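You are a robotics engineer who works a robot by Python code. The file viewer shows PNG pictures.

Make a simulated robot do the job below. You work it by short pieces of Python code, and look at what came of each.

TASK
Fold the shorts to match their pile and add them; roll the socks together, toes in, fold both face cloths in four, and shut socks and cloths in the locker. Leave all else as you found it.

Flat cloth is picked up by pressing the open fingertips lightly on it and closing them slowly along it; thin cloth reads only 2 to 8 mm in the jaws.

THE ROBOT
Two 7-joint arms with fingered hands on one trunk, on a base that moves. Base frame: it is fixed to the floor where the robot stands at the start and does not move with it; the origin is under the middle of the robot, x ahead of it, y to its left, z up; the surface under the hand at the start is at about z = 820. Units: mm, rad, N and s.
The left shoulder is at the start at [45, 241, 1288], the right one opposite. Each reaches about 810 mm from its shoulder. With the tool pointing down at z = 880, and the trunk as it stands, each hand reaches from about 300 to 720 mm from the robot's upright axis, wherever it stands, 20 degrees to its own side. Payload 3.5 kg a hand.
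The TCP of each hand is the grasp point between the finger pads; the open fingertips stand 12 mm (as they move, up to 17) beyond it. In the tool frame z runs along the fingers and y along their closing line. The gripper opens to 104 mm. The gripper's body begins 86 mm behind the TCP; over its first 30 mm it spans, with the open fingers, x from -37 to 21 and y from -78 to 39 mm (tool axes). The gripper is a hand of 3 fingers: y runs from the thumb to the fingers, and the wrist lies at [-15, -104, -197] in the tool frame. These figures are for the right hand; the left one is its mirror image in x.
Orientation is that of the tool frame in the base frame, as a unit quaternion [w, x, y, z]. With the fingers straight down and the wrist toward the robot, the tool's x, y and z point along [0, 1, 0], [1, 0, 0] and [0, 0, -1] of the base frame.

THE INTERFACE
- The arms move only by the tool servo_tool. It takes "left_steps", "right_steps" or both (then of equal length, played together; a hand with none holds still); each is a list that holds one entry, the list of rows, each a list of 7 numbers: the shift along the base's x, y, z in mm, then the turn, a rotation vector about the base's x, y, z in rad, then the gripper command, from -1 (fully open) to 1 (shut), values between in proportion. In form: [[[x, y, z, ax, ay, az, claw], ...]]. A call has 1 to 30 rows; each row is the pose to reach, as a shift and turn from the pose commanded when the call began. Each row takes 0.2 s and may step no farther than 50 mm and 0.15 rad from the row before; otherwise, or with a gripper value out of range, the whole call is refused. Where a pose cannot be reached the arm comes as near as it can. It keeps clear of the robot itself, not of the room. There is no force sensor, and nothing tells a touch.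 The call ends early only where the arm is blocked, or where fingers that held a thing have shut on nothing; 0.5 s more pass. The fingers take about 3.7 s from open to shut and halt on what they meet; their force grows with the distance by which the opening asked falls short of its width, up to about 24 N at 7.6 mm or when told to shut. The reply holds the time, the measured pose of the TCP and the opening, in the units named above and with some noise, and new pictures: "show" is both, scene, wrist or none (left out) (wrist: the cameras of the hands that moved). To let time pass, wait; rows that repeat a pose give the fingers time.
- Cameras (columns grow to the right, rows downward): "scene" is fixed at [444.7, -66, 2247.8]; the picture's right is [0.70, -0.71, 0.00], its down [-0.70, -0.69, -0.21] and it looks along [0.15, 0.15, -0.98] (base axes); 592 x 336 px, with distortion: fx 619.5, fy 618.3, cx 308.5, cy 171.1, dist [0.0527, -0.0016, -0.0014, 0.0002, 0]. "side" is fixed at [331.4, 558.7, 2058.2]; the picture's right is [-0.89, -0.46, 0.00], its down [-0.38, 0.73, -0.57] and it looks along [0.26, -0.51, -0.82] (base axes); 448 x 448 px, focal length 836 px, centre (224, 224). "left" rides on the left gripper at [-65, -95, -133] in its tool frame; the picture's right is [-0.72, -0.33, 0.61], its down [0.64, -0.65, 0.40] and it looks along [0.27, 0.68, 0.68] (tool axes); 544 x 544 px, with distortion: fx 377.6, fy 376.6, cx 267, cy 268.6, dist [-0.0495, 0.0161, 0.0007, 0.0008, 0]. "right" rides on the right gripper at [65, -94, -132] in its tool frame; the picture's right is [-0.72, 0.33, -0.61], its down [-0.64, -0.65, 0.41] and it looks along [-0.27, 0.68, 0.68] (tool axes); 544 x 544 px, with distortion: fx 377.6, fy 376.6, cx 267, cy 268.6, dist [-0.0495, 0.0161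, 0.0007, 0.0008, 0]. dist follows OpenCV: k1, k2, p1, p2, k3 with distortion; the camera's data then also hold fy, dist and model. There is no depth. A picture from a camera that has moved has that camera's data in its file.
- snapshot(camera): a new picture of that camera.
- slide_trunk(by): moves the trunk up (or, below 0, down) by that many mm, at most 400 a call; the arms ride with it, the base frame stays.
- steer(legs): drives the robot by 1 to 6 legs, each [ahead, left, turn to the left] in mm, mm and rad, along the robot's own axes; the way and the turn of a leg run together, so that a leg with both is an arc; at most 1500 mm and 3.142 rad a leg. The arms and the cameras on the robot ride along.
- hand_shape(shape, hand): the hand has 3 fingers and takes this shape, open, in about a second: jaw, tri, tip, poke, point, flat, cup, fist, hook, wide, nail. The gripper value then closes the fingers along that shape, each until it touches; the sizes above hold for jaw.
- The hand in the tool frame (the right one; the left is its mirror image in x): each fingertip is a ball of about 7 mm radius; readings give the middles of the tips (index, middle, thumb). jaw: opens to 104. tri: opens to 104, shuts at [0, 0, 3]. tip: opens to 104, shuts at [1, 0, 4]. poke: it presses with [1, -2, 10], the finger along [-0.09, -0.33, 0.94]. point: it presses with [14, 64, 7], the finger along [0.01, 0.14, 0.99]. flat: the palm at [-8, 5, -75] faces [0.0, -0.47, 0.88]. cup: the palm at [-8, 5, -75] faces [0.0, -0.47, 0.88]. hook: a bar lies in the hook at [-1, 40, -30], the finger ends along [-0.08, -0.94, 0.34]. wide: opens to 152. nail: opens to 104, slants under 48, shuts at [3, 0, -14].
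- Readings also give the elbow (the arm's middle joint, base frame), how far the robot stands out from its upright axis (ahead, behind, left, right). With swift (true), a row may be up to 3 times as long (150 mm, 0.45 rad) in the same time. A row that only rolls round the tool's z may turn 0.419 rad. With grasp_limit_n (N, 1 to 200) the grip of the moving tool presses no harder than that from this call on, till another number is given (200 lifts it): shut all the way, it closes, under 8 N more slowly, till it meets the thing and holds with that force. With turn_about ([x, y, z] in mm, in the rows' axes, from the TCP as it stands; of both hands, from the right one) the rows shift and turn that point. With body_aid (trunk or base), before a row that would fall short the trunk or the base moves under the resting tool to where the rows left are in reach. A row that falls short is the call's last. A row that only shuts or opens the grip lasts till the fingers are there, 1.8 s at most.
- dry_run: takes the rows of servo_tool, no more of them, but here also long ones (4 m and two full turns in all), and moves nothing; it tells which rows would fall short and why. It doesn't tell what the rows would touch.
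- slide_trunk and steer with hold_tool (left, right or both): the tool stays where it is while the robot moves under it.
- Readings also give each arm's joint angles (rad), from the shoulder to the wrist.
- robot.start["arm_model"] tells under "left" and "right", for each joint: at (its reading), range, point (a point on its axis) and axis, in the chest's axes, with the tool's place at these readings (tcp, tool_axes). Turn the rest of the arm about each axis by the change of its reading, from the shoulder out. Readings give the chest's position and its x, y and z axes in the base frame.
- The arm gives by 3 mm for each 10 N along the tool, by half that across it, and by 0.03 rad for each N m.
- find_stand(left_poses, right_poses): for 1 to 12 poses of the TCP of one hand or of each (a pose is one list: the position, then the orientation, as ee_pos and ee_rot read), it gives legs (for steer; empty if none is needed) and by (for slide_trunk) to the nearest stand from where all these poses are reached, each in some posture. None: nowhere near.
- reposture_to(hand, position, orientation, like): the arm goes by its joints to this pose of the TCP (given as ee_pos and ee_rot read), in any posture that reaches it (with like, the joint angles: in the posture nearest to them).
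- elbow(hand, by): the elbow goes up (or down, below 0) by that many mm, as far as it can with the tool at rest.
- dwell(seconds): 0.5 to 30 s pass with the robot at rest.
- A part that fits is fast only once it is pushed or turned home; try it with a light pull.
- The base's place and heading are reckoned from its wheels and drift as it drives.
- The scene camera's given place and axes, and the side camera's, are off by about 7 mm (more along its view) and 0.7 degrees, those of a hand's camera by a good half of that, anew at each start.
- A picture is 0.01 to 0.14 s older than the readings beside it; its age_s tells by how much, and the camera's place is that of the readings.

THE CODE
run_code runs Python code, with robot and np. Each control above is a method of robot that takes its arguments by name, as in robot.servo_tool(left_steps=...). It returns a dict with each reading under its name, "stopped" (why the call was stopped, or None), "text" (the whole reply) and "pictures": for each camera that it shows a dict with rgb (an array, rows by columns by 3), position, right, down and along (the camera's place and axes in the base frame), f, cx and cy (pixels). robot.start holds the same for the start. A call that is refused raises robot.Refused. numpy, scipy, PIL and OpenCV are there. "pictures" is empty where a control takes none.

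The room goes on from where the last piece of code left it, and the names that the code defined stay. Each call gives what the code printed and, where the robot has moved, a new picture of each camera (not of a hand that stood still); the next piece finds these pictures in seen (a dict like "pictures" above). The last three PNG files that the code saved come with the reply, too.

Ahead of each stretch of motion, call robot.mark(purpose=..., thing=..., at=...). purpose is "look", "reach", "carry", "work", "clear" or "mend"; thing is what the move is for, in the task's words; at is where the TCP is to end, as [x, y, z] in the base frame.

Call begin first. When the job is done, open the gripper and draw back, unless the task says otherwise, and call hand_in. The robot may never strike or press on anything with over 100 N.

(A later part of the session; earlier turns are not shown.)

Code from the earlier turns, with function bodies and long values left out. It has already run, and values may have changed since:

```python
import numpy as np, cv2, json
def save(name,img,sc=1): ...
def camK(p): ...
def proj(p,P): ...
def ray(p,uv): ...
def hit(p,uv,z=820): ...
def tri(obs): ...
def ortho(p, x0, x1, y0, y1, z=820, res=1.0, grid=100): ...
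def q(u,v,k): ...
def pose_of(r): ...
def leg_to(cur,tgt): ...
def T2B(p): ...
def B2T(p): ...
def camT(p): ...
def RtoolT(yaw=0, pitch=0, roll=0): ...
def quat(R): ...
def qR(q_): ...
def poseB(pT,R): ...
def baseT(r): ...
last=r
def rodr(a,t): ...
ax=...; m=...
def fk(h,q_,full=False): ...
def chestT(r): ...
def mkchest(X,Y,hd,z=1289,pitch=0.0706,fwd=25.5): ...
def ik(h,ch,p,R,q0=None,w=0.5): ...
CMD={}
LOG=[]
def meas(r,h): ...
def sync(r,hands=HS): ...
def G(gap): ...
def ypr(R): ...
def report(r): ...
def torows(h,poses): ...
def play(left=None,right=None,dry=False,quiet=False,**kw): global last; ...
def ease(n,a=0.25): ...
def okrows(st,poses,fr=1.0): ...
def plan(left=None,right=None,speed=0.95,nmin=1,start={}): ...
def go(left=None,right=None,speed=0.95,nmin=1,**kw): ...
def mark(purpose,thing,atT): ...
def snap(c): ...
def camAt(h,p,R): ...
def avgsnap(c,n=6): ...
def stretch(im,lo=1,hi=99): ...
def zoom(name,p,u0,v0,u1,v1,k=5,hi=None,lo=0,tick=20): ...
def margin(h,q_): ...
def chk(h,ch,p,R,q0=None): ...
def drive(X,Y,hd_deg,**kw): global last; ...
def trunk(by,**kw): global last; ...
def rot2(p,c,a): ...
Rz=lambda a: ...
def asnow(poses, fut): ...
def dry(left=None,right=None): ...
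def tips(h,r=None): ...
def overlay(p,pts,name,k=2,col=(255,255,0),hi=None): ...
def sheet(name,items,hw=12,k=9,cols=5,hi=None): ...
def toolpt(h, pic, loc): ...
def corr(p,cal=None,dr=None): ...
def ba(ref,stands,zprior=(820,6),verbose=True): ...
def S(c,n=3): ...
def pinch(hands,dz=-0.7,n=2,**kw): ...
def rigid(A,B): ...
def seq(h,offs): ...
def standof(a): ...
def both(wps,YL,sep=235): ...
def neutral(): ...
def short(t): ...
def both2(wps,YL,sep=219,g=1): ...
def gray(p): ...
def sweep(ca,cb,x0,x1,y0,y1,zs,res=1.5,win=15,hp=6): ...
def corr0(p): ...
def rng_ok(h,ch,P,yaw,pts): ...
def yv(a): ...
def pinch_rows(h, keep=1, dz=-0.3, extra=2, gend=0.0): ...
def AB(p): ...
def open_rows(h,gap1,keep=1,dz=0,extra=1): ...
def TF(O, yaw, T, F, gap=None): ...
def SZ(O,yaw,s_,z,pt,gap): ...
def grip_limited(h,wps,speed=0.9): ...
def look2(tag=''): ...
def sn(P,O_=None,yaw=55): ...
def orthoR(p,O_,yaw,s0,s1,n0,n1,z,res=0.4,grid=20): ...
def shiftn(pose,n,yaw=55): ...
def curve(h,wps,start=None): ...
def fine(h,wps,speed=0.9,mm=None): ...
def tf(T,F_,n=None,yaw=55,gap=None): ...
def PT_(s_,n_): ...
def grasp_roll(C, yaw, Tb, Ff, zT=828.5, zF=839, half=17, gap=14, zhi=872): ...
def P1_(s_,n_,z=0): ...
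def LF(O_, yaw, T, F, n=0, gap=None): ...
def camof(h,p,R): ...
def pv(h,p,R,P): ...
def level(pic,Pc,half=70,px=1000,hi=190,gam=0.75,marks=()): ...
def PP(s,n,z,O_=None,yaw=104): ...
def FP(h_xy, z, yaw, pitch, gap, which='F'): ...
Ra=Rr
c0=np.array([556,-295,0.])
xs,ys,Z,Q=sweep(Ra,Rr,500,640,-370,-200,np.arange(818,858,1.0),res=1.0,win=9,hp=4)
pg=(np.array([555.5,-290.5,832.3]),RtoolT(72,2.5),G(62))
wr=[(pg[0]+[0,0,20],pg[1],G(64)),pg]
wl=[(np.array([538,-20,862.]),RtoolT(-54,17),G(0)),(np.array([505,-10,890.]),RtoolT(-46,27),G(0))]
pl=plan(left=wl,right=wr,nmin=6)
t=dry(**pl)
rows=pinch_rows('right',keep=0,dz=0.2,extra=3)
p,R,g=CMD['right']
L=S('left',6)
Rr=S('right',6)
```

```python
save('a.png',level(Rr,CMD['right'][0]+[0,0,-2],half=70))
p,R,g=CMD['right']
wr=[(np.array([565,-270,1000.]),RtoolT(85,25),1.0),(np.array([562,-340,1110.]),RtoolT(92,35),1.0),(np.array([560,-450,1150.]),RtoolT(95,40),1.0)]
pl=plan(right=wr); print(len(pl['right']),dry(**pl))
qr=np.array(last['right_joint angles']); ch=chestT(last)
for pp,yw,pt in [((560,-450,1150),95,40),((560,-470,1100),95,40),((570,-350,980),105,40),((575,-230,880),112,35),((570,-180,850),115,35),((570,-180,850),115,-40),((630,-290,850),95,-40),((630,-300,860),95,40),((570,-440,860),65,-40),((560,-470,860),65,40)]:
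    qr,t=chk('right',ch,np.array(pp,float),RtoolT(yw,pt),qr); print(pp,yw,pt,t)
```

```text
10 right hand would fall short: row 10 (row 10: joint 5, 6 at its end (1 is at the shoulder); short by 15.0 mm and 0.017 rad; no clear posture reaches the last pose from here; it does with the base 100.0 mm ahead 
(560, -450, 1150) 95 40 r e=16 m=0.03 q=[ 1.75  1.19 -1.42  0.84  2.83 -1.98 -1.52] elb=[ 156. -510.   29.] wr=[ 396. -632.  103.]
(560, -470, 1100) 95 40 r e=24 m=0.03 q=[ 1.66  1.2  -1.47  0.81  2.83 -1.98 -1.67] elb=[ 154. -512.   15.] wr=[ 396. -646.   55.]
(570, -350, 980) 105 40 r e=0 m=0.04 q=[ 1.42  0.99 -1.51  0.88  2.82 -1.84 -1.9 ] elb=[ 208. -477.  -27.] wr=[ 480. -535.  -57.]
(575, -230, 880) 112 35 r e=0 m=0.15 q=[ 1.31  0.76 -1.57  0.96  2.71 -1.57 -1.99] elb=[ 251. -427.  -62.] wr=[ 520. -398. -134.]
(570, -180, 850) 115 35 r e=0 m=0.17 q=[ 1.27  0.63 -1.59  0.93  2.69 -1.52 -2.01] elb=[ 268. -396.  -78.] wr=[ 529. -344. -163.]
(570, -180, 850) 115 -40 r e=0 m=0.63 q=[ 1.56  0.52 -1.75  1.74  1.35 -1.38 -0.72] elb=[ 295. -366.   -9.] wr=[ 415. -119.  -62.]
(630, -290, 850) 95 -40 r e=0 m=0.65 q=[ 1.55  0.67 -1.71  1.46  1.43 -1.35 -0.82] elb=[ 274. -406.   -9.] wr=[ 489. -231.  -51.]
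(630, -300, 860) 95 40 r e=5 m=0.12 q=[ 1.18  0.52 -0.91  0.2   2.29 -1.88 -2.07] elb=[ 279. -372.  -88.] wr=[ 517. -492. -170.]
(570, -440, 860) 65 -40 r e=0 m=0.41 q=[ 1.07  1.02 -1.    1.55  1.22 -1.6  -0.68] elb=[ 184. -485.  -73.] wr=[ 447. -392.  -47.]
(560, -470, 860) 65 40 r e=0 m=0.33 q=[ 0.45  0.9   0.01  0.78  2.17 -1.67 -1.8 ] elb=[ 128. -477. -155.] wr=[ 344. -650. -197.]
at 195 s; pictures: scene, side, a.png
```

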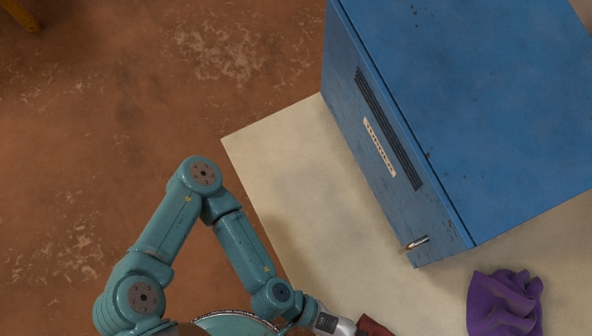

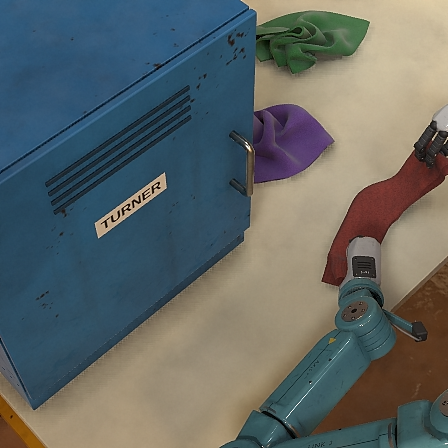

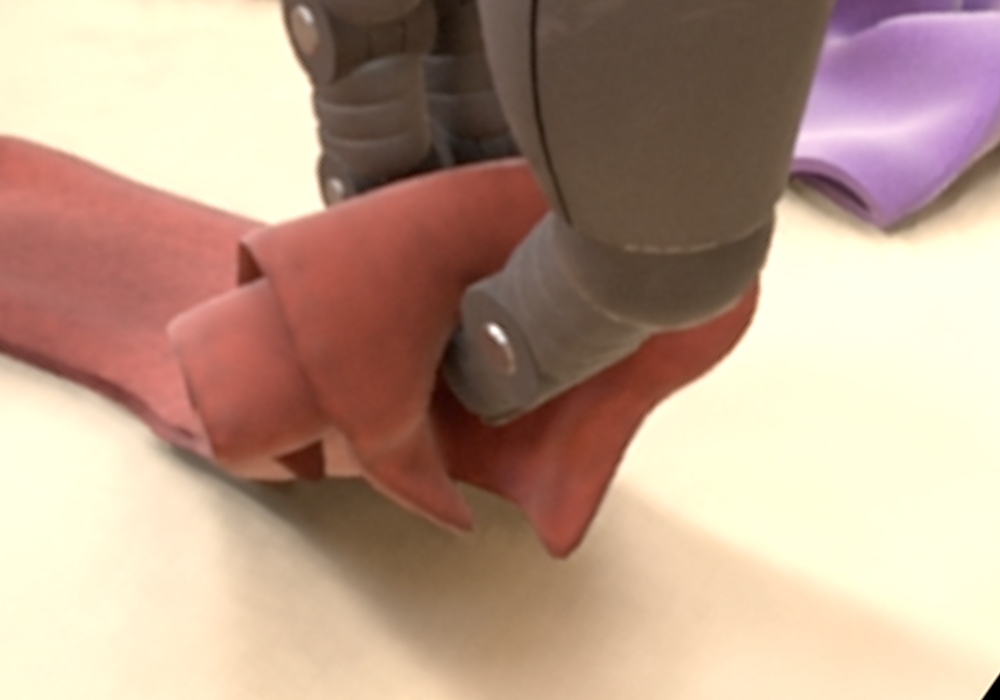

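```python
wr=[(np.array([562,-265,1000.]),RtoolT(84,18),1.0),(np.array([555,-330,1105.]),RtoolT(90,18),1.0),(np.array([540,-430,1142.]),RtoolT(95,16),1.0)]
pl=plan(right=wr,nmin=12); t=dry(**pl); print(t); assert 'short' not in t
mark('work','socks',wr[-1][0]); play(**pl)
L=S('left',4); Rr=S('right',4); sd=S('side',4)
save('a.png',level(L,CMD['right'][0]+[0,0,-170],half=260))
```

```text
every row is in reach
L [504.6  -9.3 889.9] ypr [-46.1  27.2  -0. ] err [-0.4  0.7 -0.1] gap 0.0 q [ 0.93  0.75 -1.45  2.31 -0.   -0.83  1.01] elb [ 342.  409. 1020.]
R [ 540.2 -429.5 1141.7] ypr [95.  16.1  0.2] err [ 0.2  0.5 -0.3] gap 9.8 q [ 1.71  1.24 -1.14  1.17  2.4  -1.94 -1.33] elb [ 313. -534. 1199.]
t 197.6 base [108.263 -21.088   0.02 ] chest [ 159.3  -20.9 1189.5]
at 201 s; pictures: scene, right, side, a.png
```

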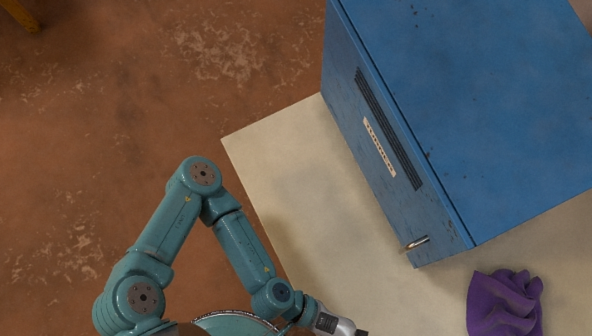

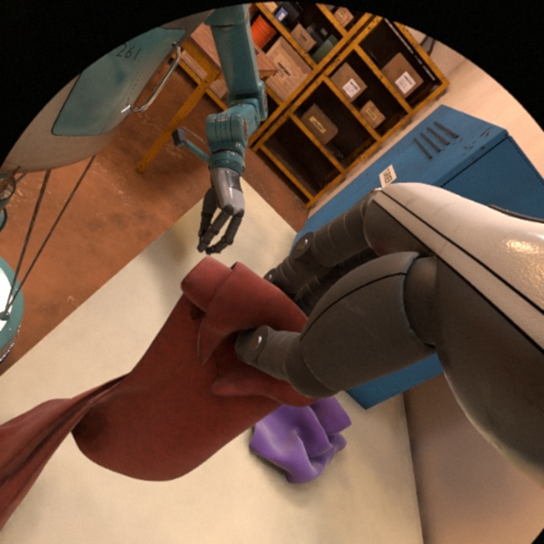

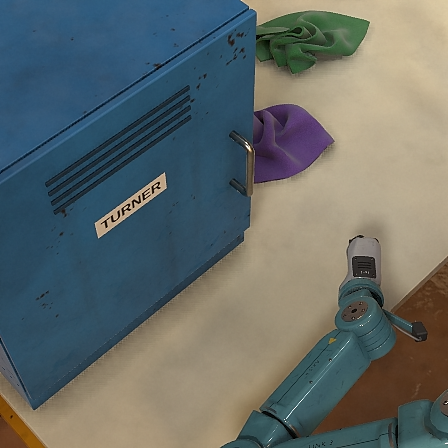

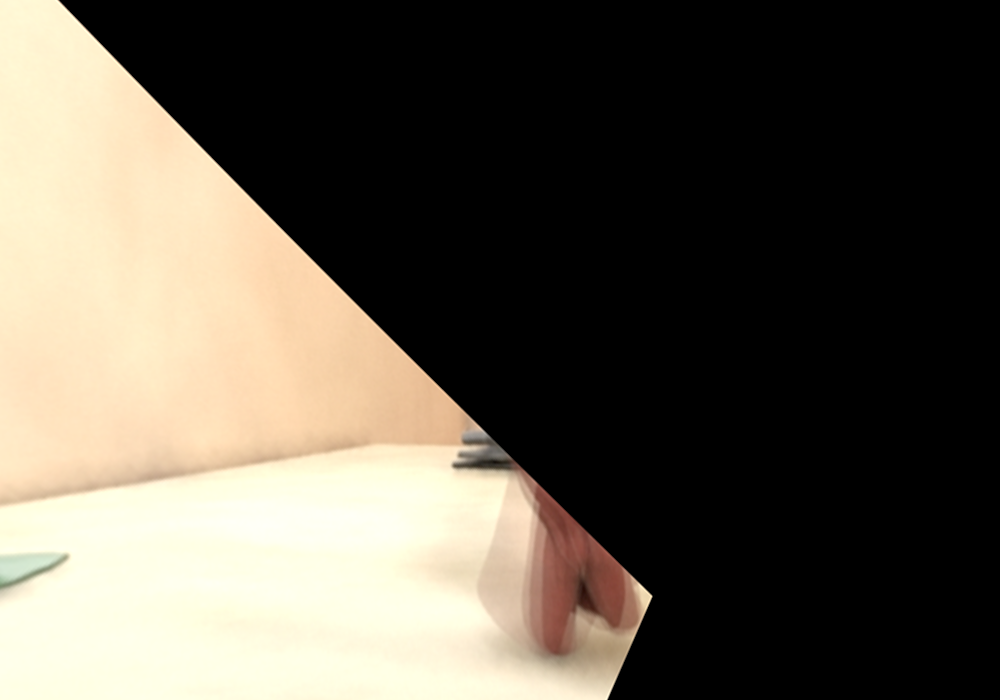

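```python
L=S('left',2); Rr=S('right',2)
save('a.png',np.hstack([L['rgb'],Rr['rgb']]),1.4); zoom('b.png',L,370,0,520,130,k=6,hi=190)
```

```text
at 201 s; pictures: a.png, b.png
```

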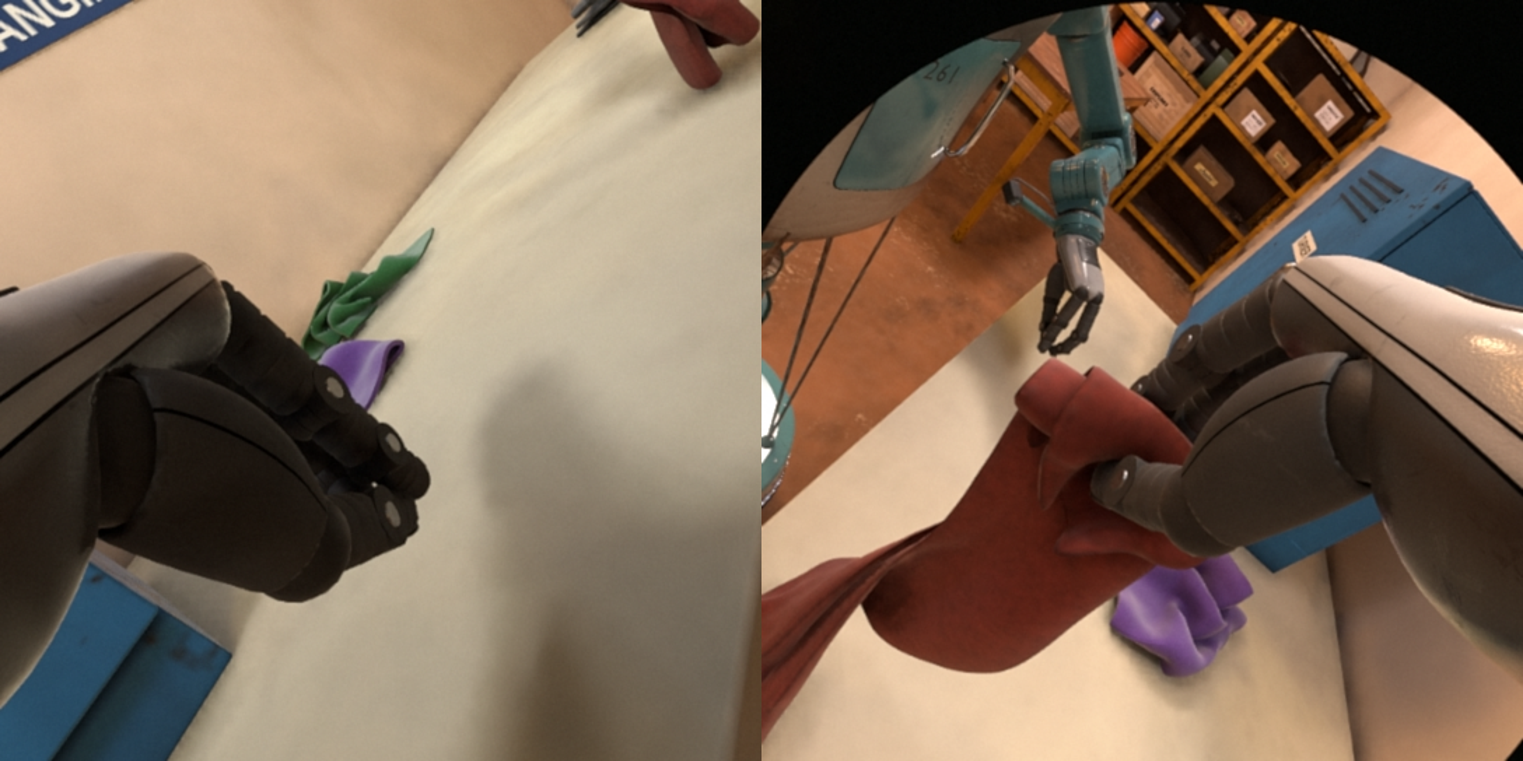

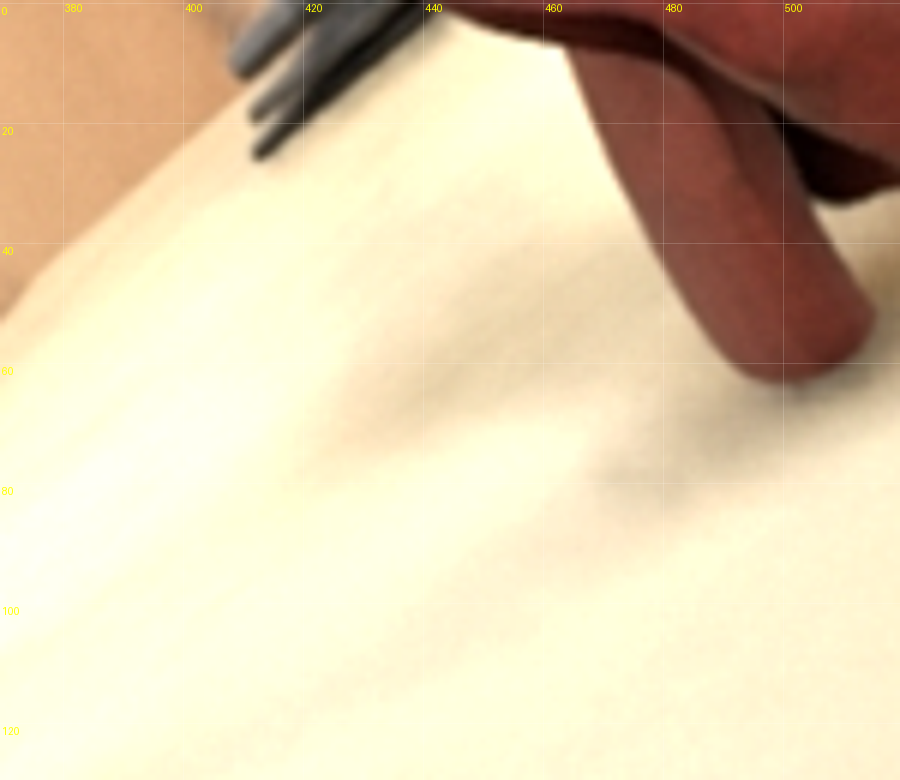

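```python
wr=[(np.array([552,-490,1150.]),RtoolT(50,12),1.0),(np.array([565,-530,1150.]),RtoolT(5,8),1.0)]
wl=[(np.array([500,-15,890.]),RtoolT(-58,30),G(0))]
pl=plan(right=wr,left=wl,nmin=16); t=dry(**pl); print(len(pl['right']),t); assert 'short' not in t
mark('work','socks',wr[-1][0]); play(**pl)
import time; time.sleep(1.5)
L=S('left',1); Rr=S('right',1)
save('a.png',level(L,(565,-500,900),half=200))
```

```text
16 every row is in reach
L [499.5 -14.  890.1] ypr [-57.9  29.9   0.2] err [-0.5  1.   0.1] gap 0.0 q [ 1.02  0.82 -1.52  2.25  0.11 -0.53  0.9 ] elb [ 346.  424. 1041.]
R [ 565.2 -529.6 1150.4] ypr [5.  8.2 0. ] err [0.2 0.4 0.4] gap 9.0 q [ 1.78  1.66 -1.13  1.76  1.62 -1.28  0.05] elb [ 190. -564. 1197.]
t 204.7 base [108.263 -21.088   0.02 ] chest [ 159.7  -21.  1187.4]
at 205 s; pictures: scene, right, left, side, a.png
```

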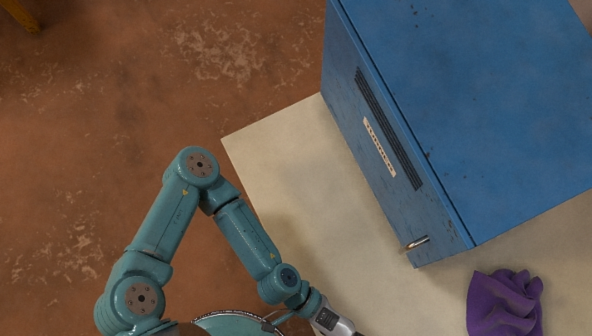

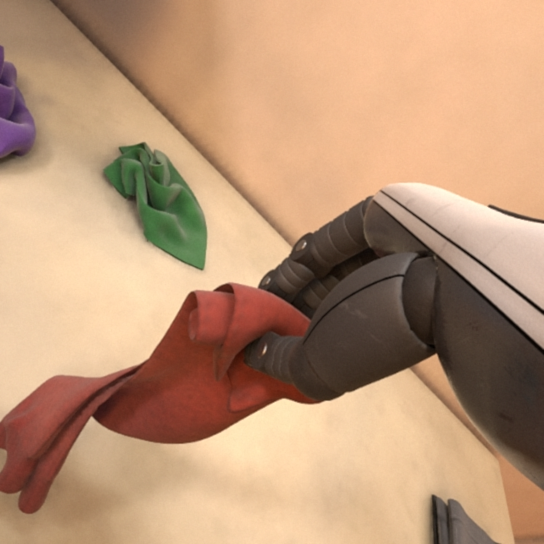

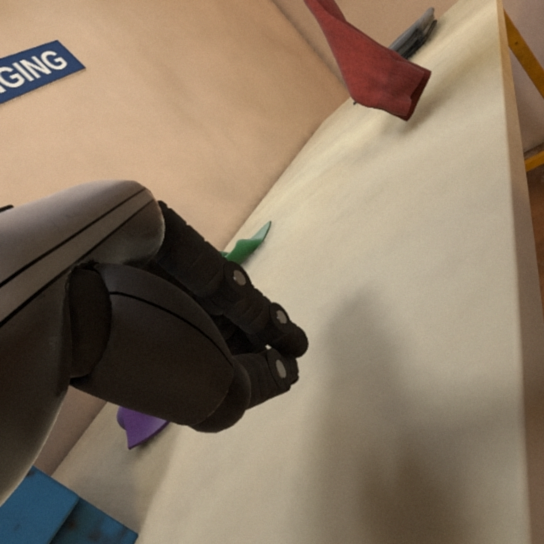

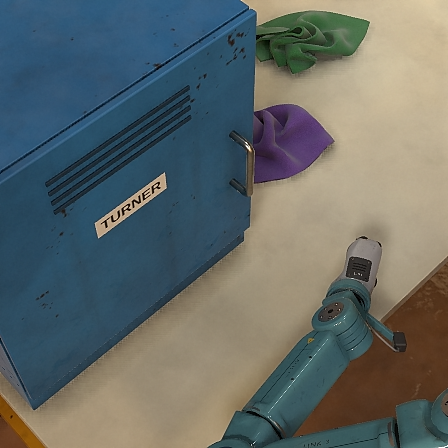

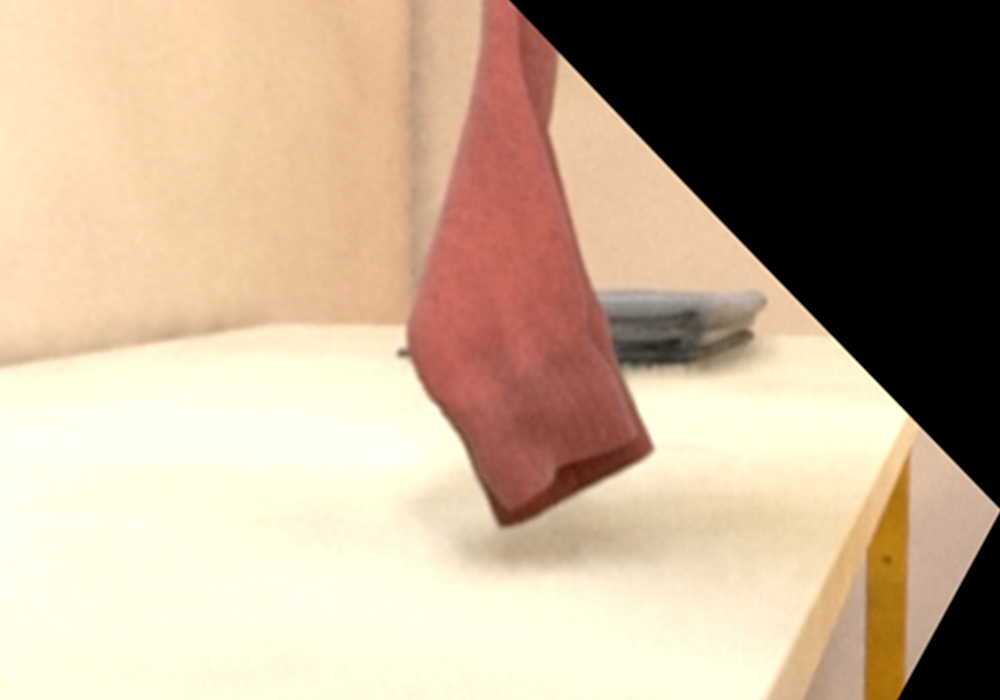

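```python
wr=[(np.array([566,-488,1108.]),RtoolT(12,8),1.0),(np.array([570,-405,1040.]),RtoolT(38,10),1.0),(np.array([574,-315,965.]),RtoolT(74,16),1.0),(np.array([568,-228,893.]),RtoolT(100,26),1.0),(np.array([555,-160,853.]),RtoolT(110,36),1.0)]
pl=plan(right=wr,nmin=20); t=dry(**pl); print(len(pl['right']),t); assert 'short' not in t
mark('work','socks',wr[-1][0]); play(**pl)
L=S('left',4); Rr=S('right',4); sd=S('side',4)
save('a.png',level(L,(560,-200,840),half=130)); save('b.png',ortho(sd,430,760,-520,-60,z=826,res=0.5,grid=50))
```

```text
20 every row is in reach
L [499.5 -14.  889.9] ypr [-57.9  30.    0.3] err [-0.5  1.  -0.1] gap 0.0 q [ 1.02  0.82 -1.52  2.25  0.11 -0.53  0.9 ] elb [ 346.  424. 1041.]
R [ 554.8 -160.2  852.6] ypr [110.1  35.9  -0.1] err [-0.2 -0.2 -0.4] gap 9.0 q [ 1.09  0.72 -1.3   1.17  2.52 -1.38 -1.85] elb [ 392. -436. 1048.]
t 209.9 base [108.263 -21.088   0.02 ] chest [ 159.8  -21.  1187.2]
at 210 s; pictures: scene, right, side, a.png, b.png
```

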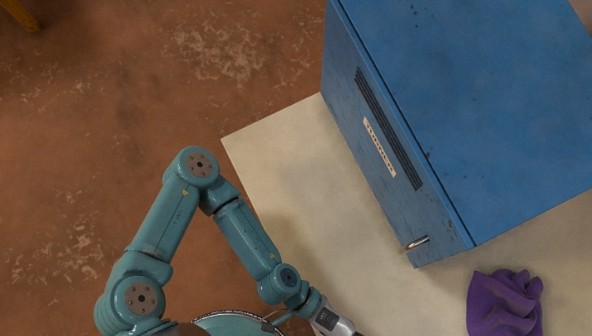

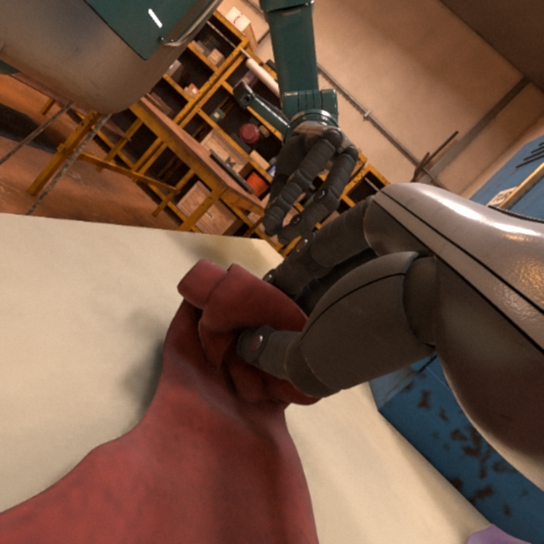

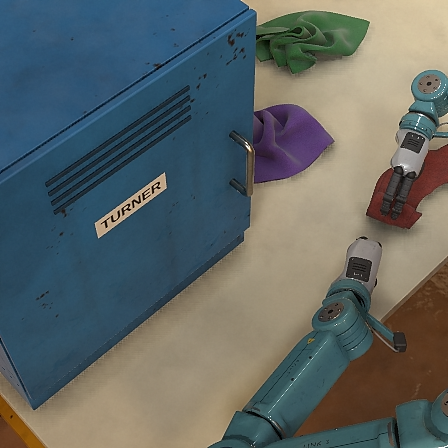

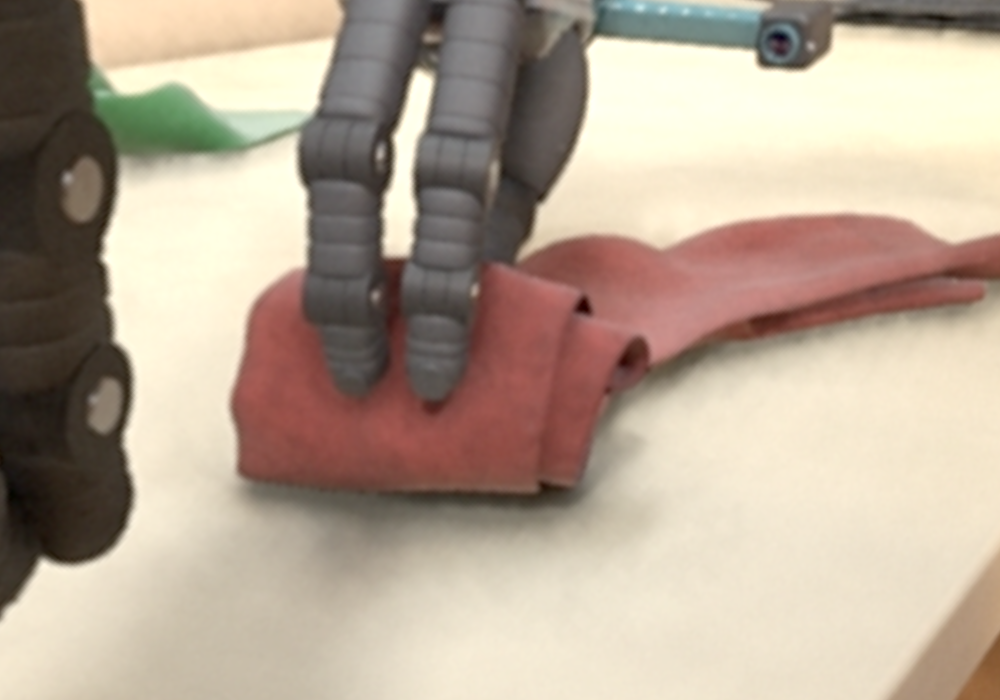

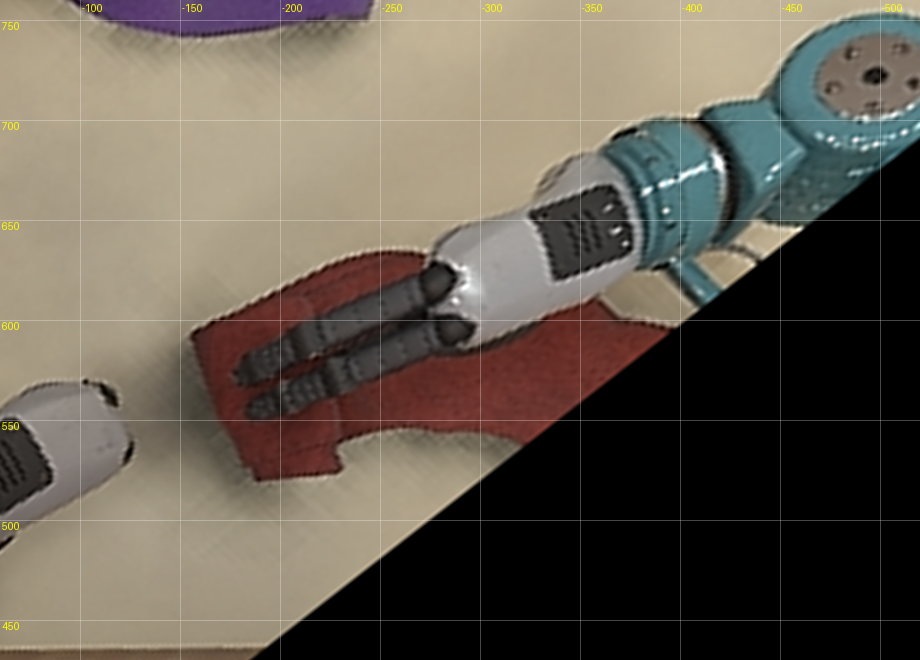

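```python
O3=(555,-160); Y3=-70
w1=LF(O3,Y3,(-1,837.5),(-21,851.5)); w1=(w1[0],w1[1],1.0)
mark('work','socks',w1[0])
play(right=fine('right',[w1],mm=6),quiet=True)
wr=[LF(O3,Y3,(16,839),(-16,854)),LF(O3,Y3,(38,839),(-8,852)),LF(O3,Y3,(48,840),(-3,843))]
rows=fine('right',wr,mm=6); t=dry(right=rows); print(len(rows),t); assert 'short' not in t
play(right=rows)
print([sn(t,O3,Y3) for t in tips('right')])
L=S('left',4); Rr=S('right',4)
save('a.png',level(L,PP(0,0,835,O3,Y3),half=90)); save('b.png',level(Rr,PP(0,0,835,O3,Y3),half=90))
```

```text
11 every row is in reach
L [499.3 -14.1 889.9] ypr [-57.9  29.9   0.2] err [-0.7  0.9 -0.1] gap 0.0 q [ 1.02  0.82 -1.52  2.25  0.11 -0.52  0.9 ] elb [ 346.  424. 1041.]
R [ 562.7 -181.   845.2] ypr [109.9   3.3  -0.1] err [-0.1  0.3  0.2] gap 34.7 q [ 1.34  0.8  -1.51  1.54  2.02 -1.13 -1.38] elb [ 404. -454. 1103.]
t 213.6 base [108.263 -21.088   0.02 ] chest [ 159.6  -21.1 1187.7]
[array([ -2.1,  -6.6, 842.8]), array([ -3.3,  10.8, 842.6]), array([ 48.4,  -0.2, 840.8])]
at 214 s; pictures: scene, right, side, a.png, b.png
```

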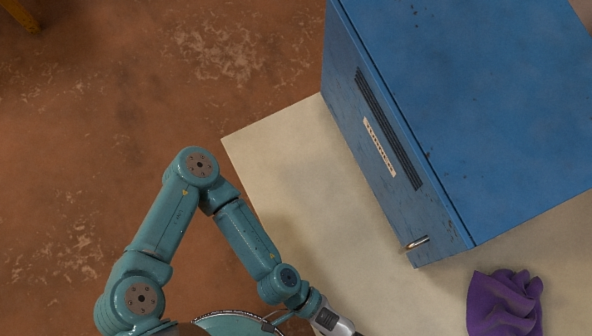

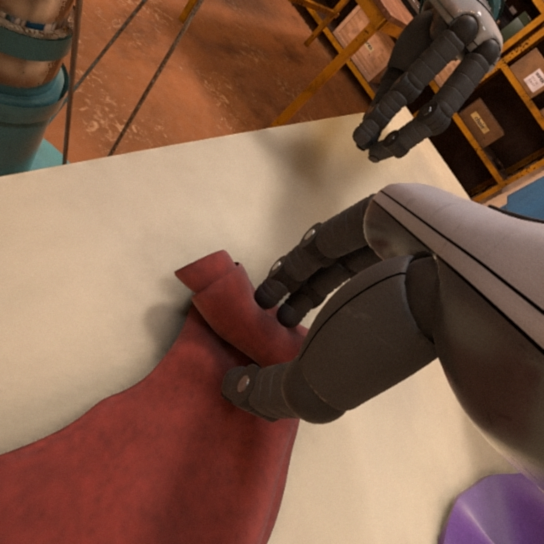

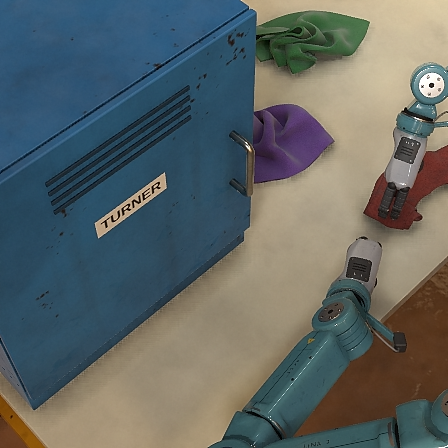

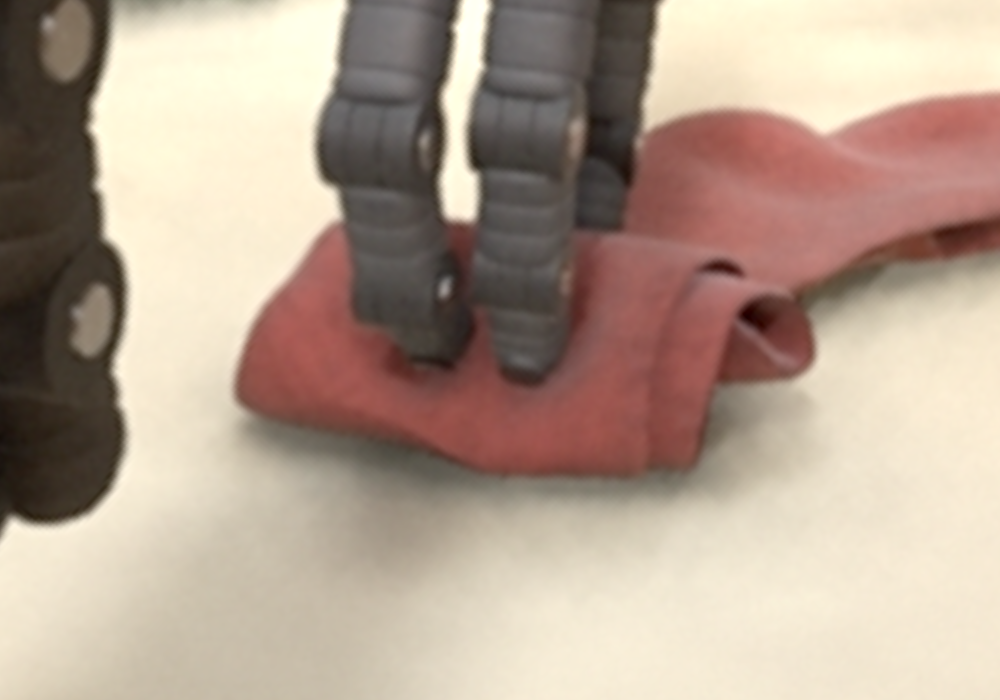

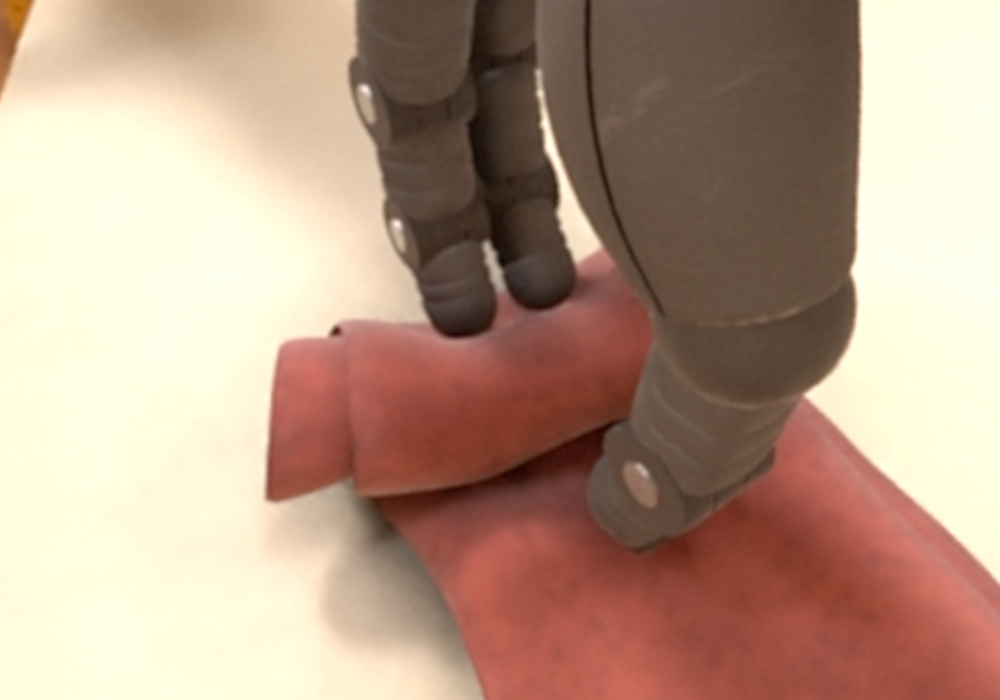

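```python
sd=S('side',4)
save('a.png',np.hstack([orthoR(Rr,O3,Y3,-50,150,-90,90,836,res=0.35),orthoR(L,O3,Y3,-50,150,-90,90,828,res=0.35),orthoR(sd,O3,Y3,-50,150,-90,90,832,res=0.35)]))
save('b.png',np.hstack([orthoR(Rr,O3,Y3,-50,330,-220,100,827,res=0.6),orthoR(L,O3,Y3,-50,330,-220,100,826,res=0.6)]))
```

```text
at 214 s; pictures: a.png, b.png
```

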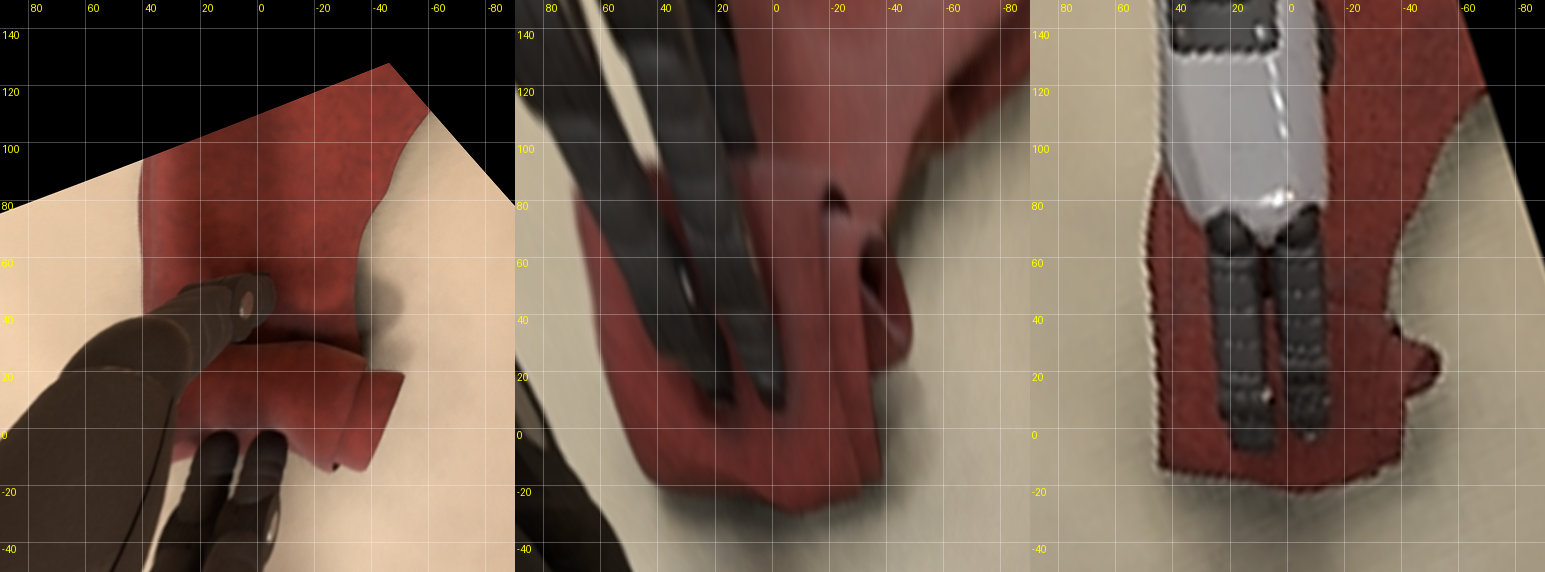

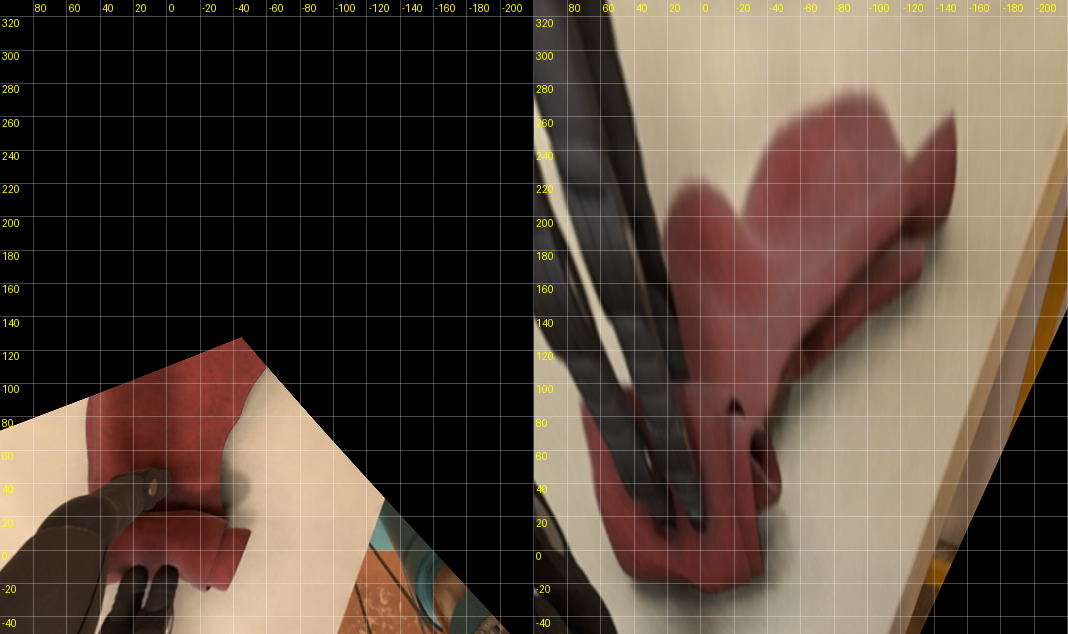

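```python
def LFs(O_,yaw,lst,n=0): return [LF(O_,yaw,T,F,n) for T,F in lst]
mark('work','socks',PP(20,0,850,O3,Y3))
wr=LFs(O3,Y3,[((42,857),(-3,843)),((27,857),(-3,843)),((19,844),(-3,843))])
r1=fine('right',wr,mm=7); t=dry(right=r1); print(len(r1),t); assert 'short' not in t; play(right=r1,quiet=True)
wr=LFs(O3,Y3,[((19,843.5),(-11,858)),((19,843.5),(-30,859)),((19,843.5),(-43,845)),((19,843.5),(-41,829))])
r1=fine('right',wr,mm=7); t=dry(right=r1); print(len(r1),t); assert 'short' not in t; play(right=r1,quiet=True)
print([sn(t,O3,Y3) for t in tips('right')])
L=S('left',3); Rr=S('right',3); a1=np.hstack([level(L,PP(0,0,835,O3,Y3),half=80,px=700),level(Rr,PP(0,0,835,O3,Y3),half=80,px=700)])
wr=LFs(O3,Y3,[((21,846),(-26,829)),((25,846),(-13,833))])
r1=fine('right',wr,mm=6); t=dry(right=r1); print(len(r1),t); assert 'short' not in t; play(right=r1)
print([sn(t,O3,Y3) for t in tips('right')])
L=S('left',3); Rr=S('right',3); a2=np.hstack([level(L,PP(0,0,835,O3,Y3),half=80,px=700),level(Rr,PP(0,0,835,O3,Y3),half=80,px=700)])
save('a.png',np.vstack([a1,a2]))
```

```text
10 every row is in reach
13 every row is in reach
[array([-39.9,  -6.4, 828.9]), array([-39.8,  10.6, 828.7]), array([ 20.7,  -1. , 844.7])]
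4 every row is in reach
L [499.2 -14.1 889.8] ypr [-57.9  30.    0.3] err [-0.8  0.9 -0.2] gap 0.0 q [ 1.02  0.82 -1.52  2.25  0.11 -0.52  0.9 ] elb [ 345.  424. 1041.]
R [ 556.3 -164.1  843. ] ypr [109.9 -18.9  -0. ] err [-0.3  0.5  0.2] gap 20.7 q [ 1.54  0.67 -1.74  1.72  1.64 -1.12 -0.9 ] elb [ 437. -420. 1136.]
t 221.3 base [108.263 -21.088   0.02 ] chest [ 159.5  -20.9 1188.2]
[array([ -8.3,  -5.7, 836.6]), array([-10.5,  10.8, 835.5]), array([  9.9,  -1.2, 845.5])]
at 222 s; pictures: scene, right, side, a.png
```

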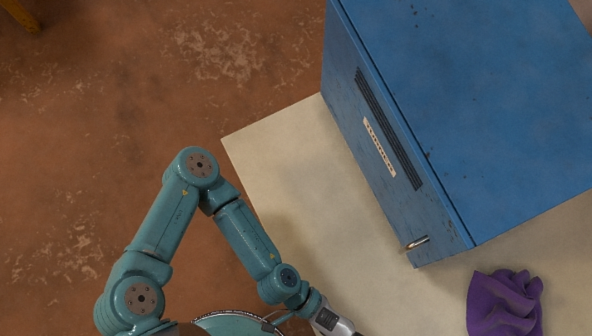

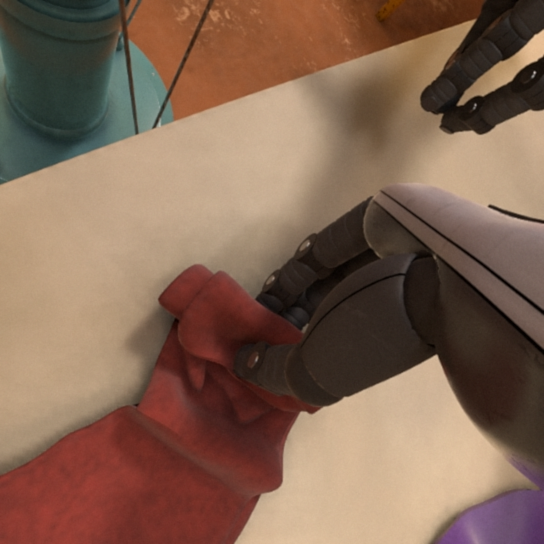

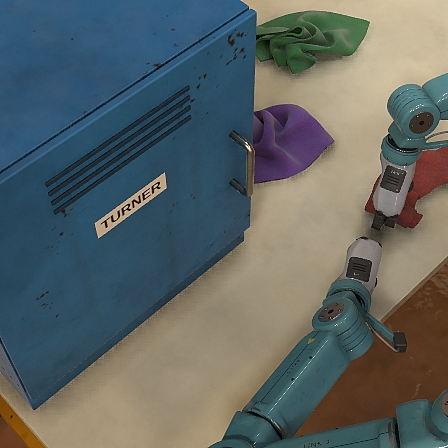

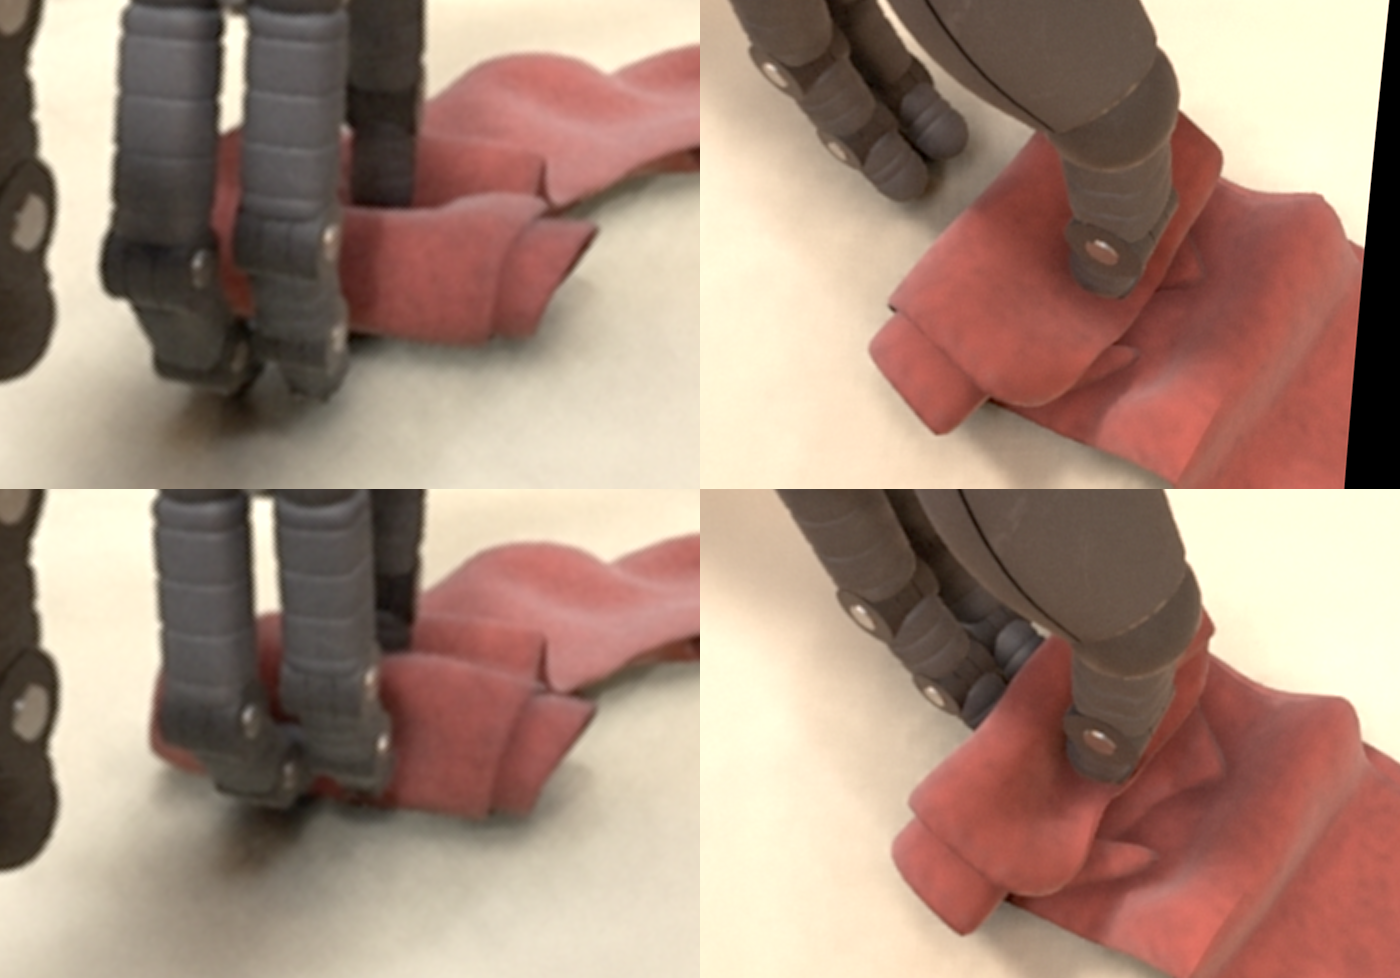

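```python
for r_ in LOG[-4:]: print(r_['t'],r_['right_finger_gap'],r_['right_fingertips'])
print(52*(1-CMD['right'][2]))
L=S('left',6); Rr=S('right',6); sd=S('side',4)
save('a.png',level(Rr,PP(20,0,835,O3,Y3),half=80))
save('b.png',np.hstack([orthoR(Rr,O3,Y3,-50,150,-90,90,832,res=0.35),orthoR(sd,O3,Y3,-50,150,-90,90,832,res=0.35)]))
save('c.png',level(L,PP(20,0,835,O3,Y3),half=80))
```

```text
213.6 34.7 [[6.7, 24.3, 3.8], [-10.7, 25.5, 4.1], [0.2, -26.2, 2.9]]
216.4 10.5 [[6.7, 12.4, 3.3], [-11.1, 10.6, 3.4], [2.2, -6.0, -0.9]]
219.9 46.4 [[5.9, 29.7, 4.0], [-11.1, 29.7, 4.2], [0.4, -32.9, 3.2]]
221.3 20.7 [[5.6, 14.0, 2.0], [-10.9, 16.4, 2.3], [1.1, -6.1, -0.6]]
25.662171256046406
at 222 s; pictures: a.png, b.png, c.png
```

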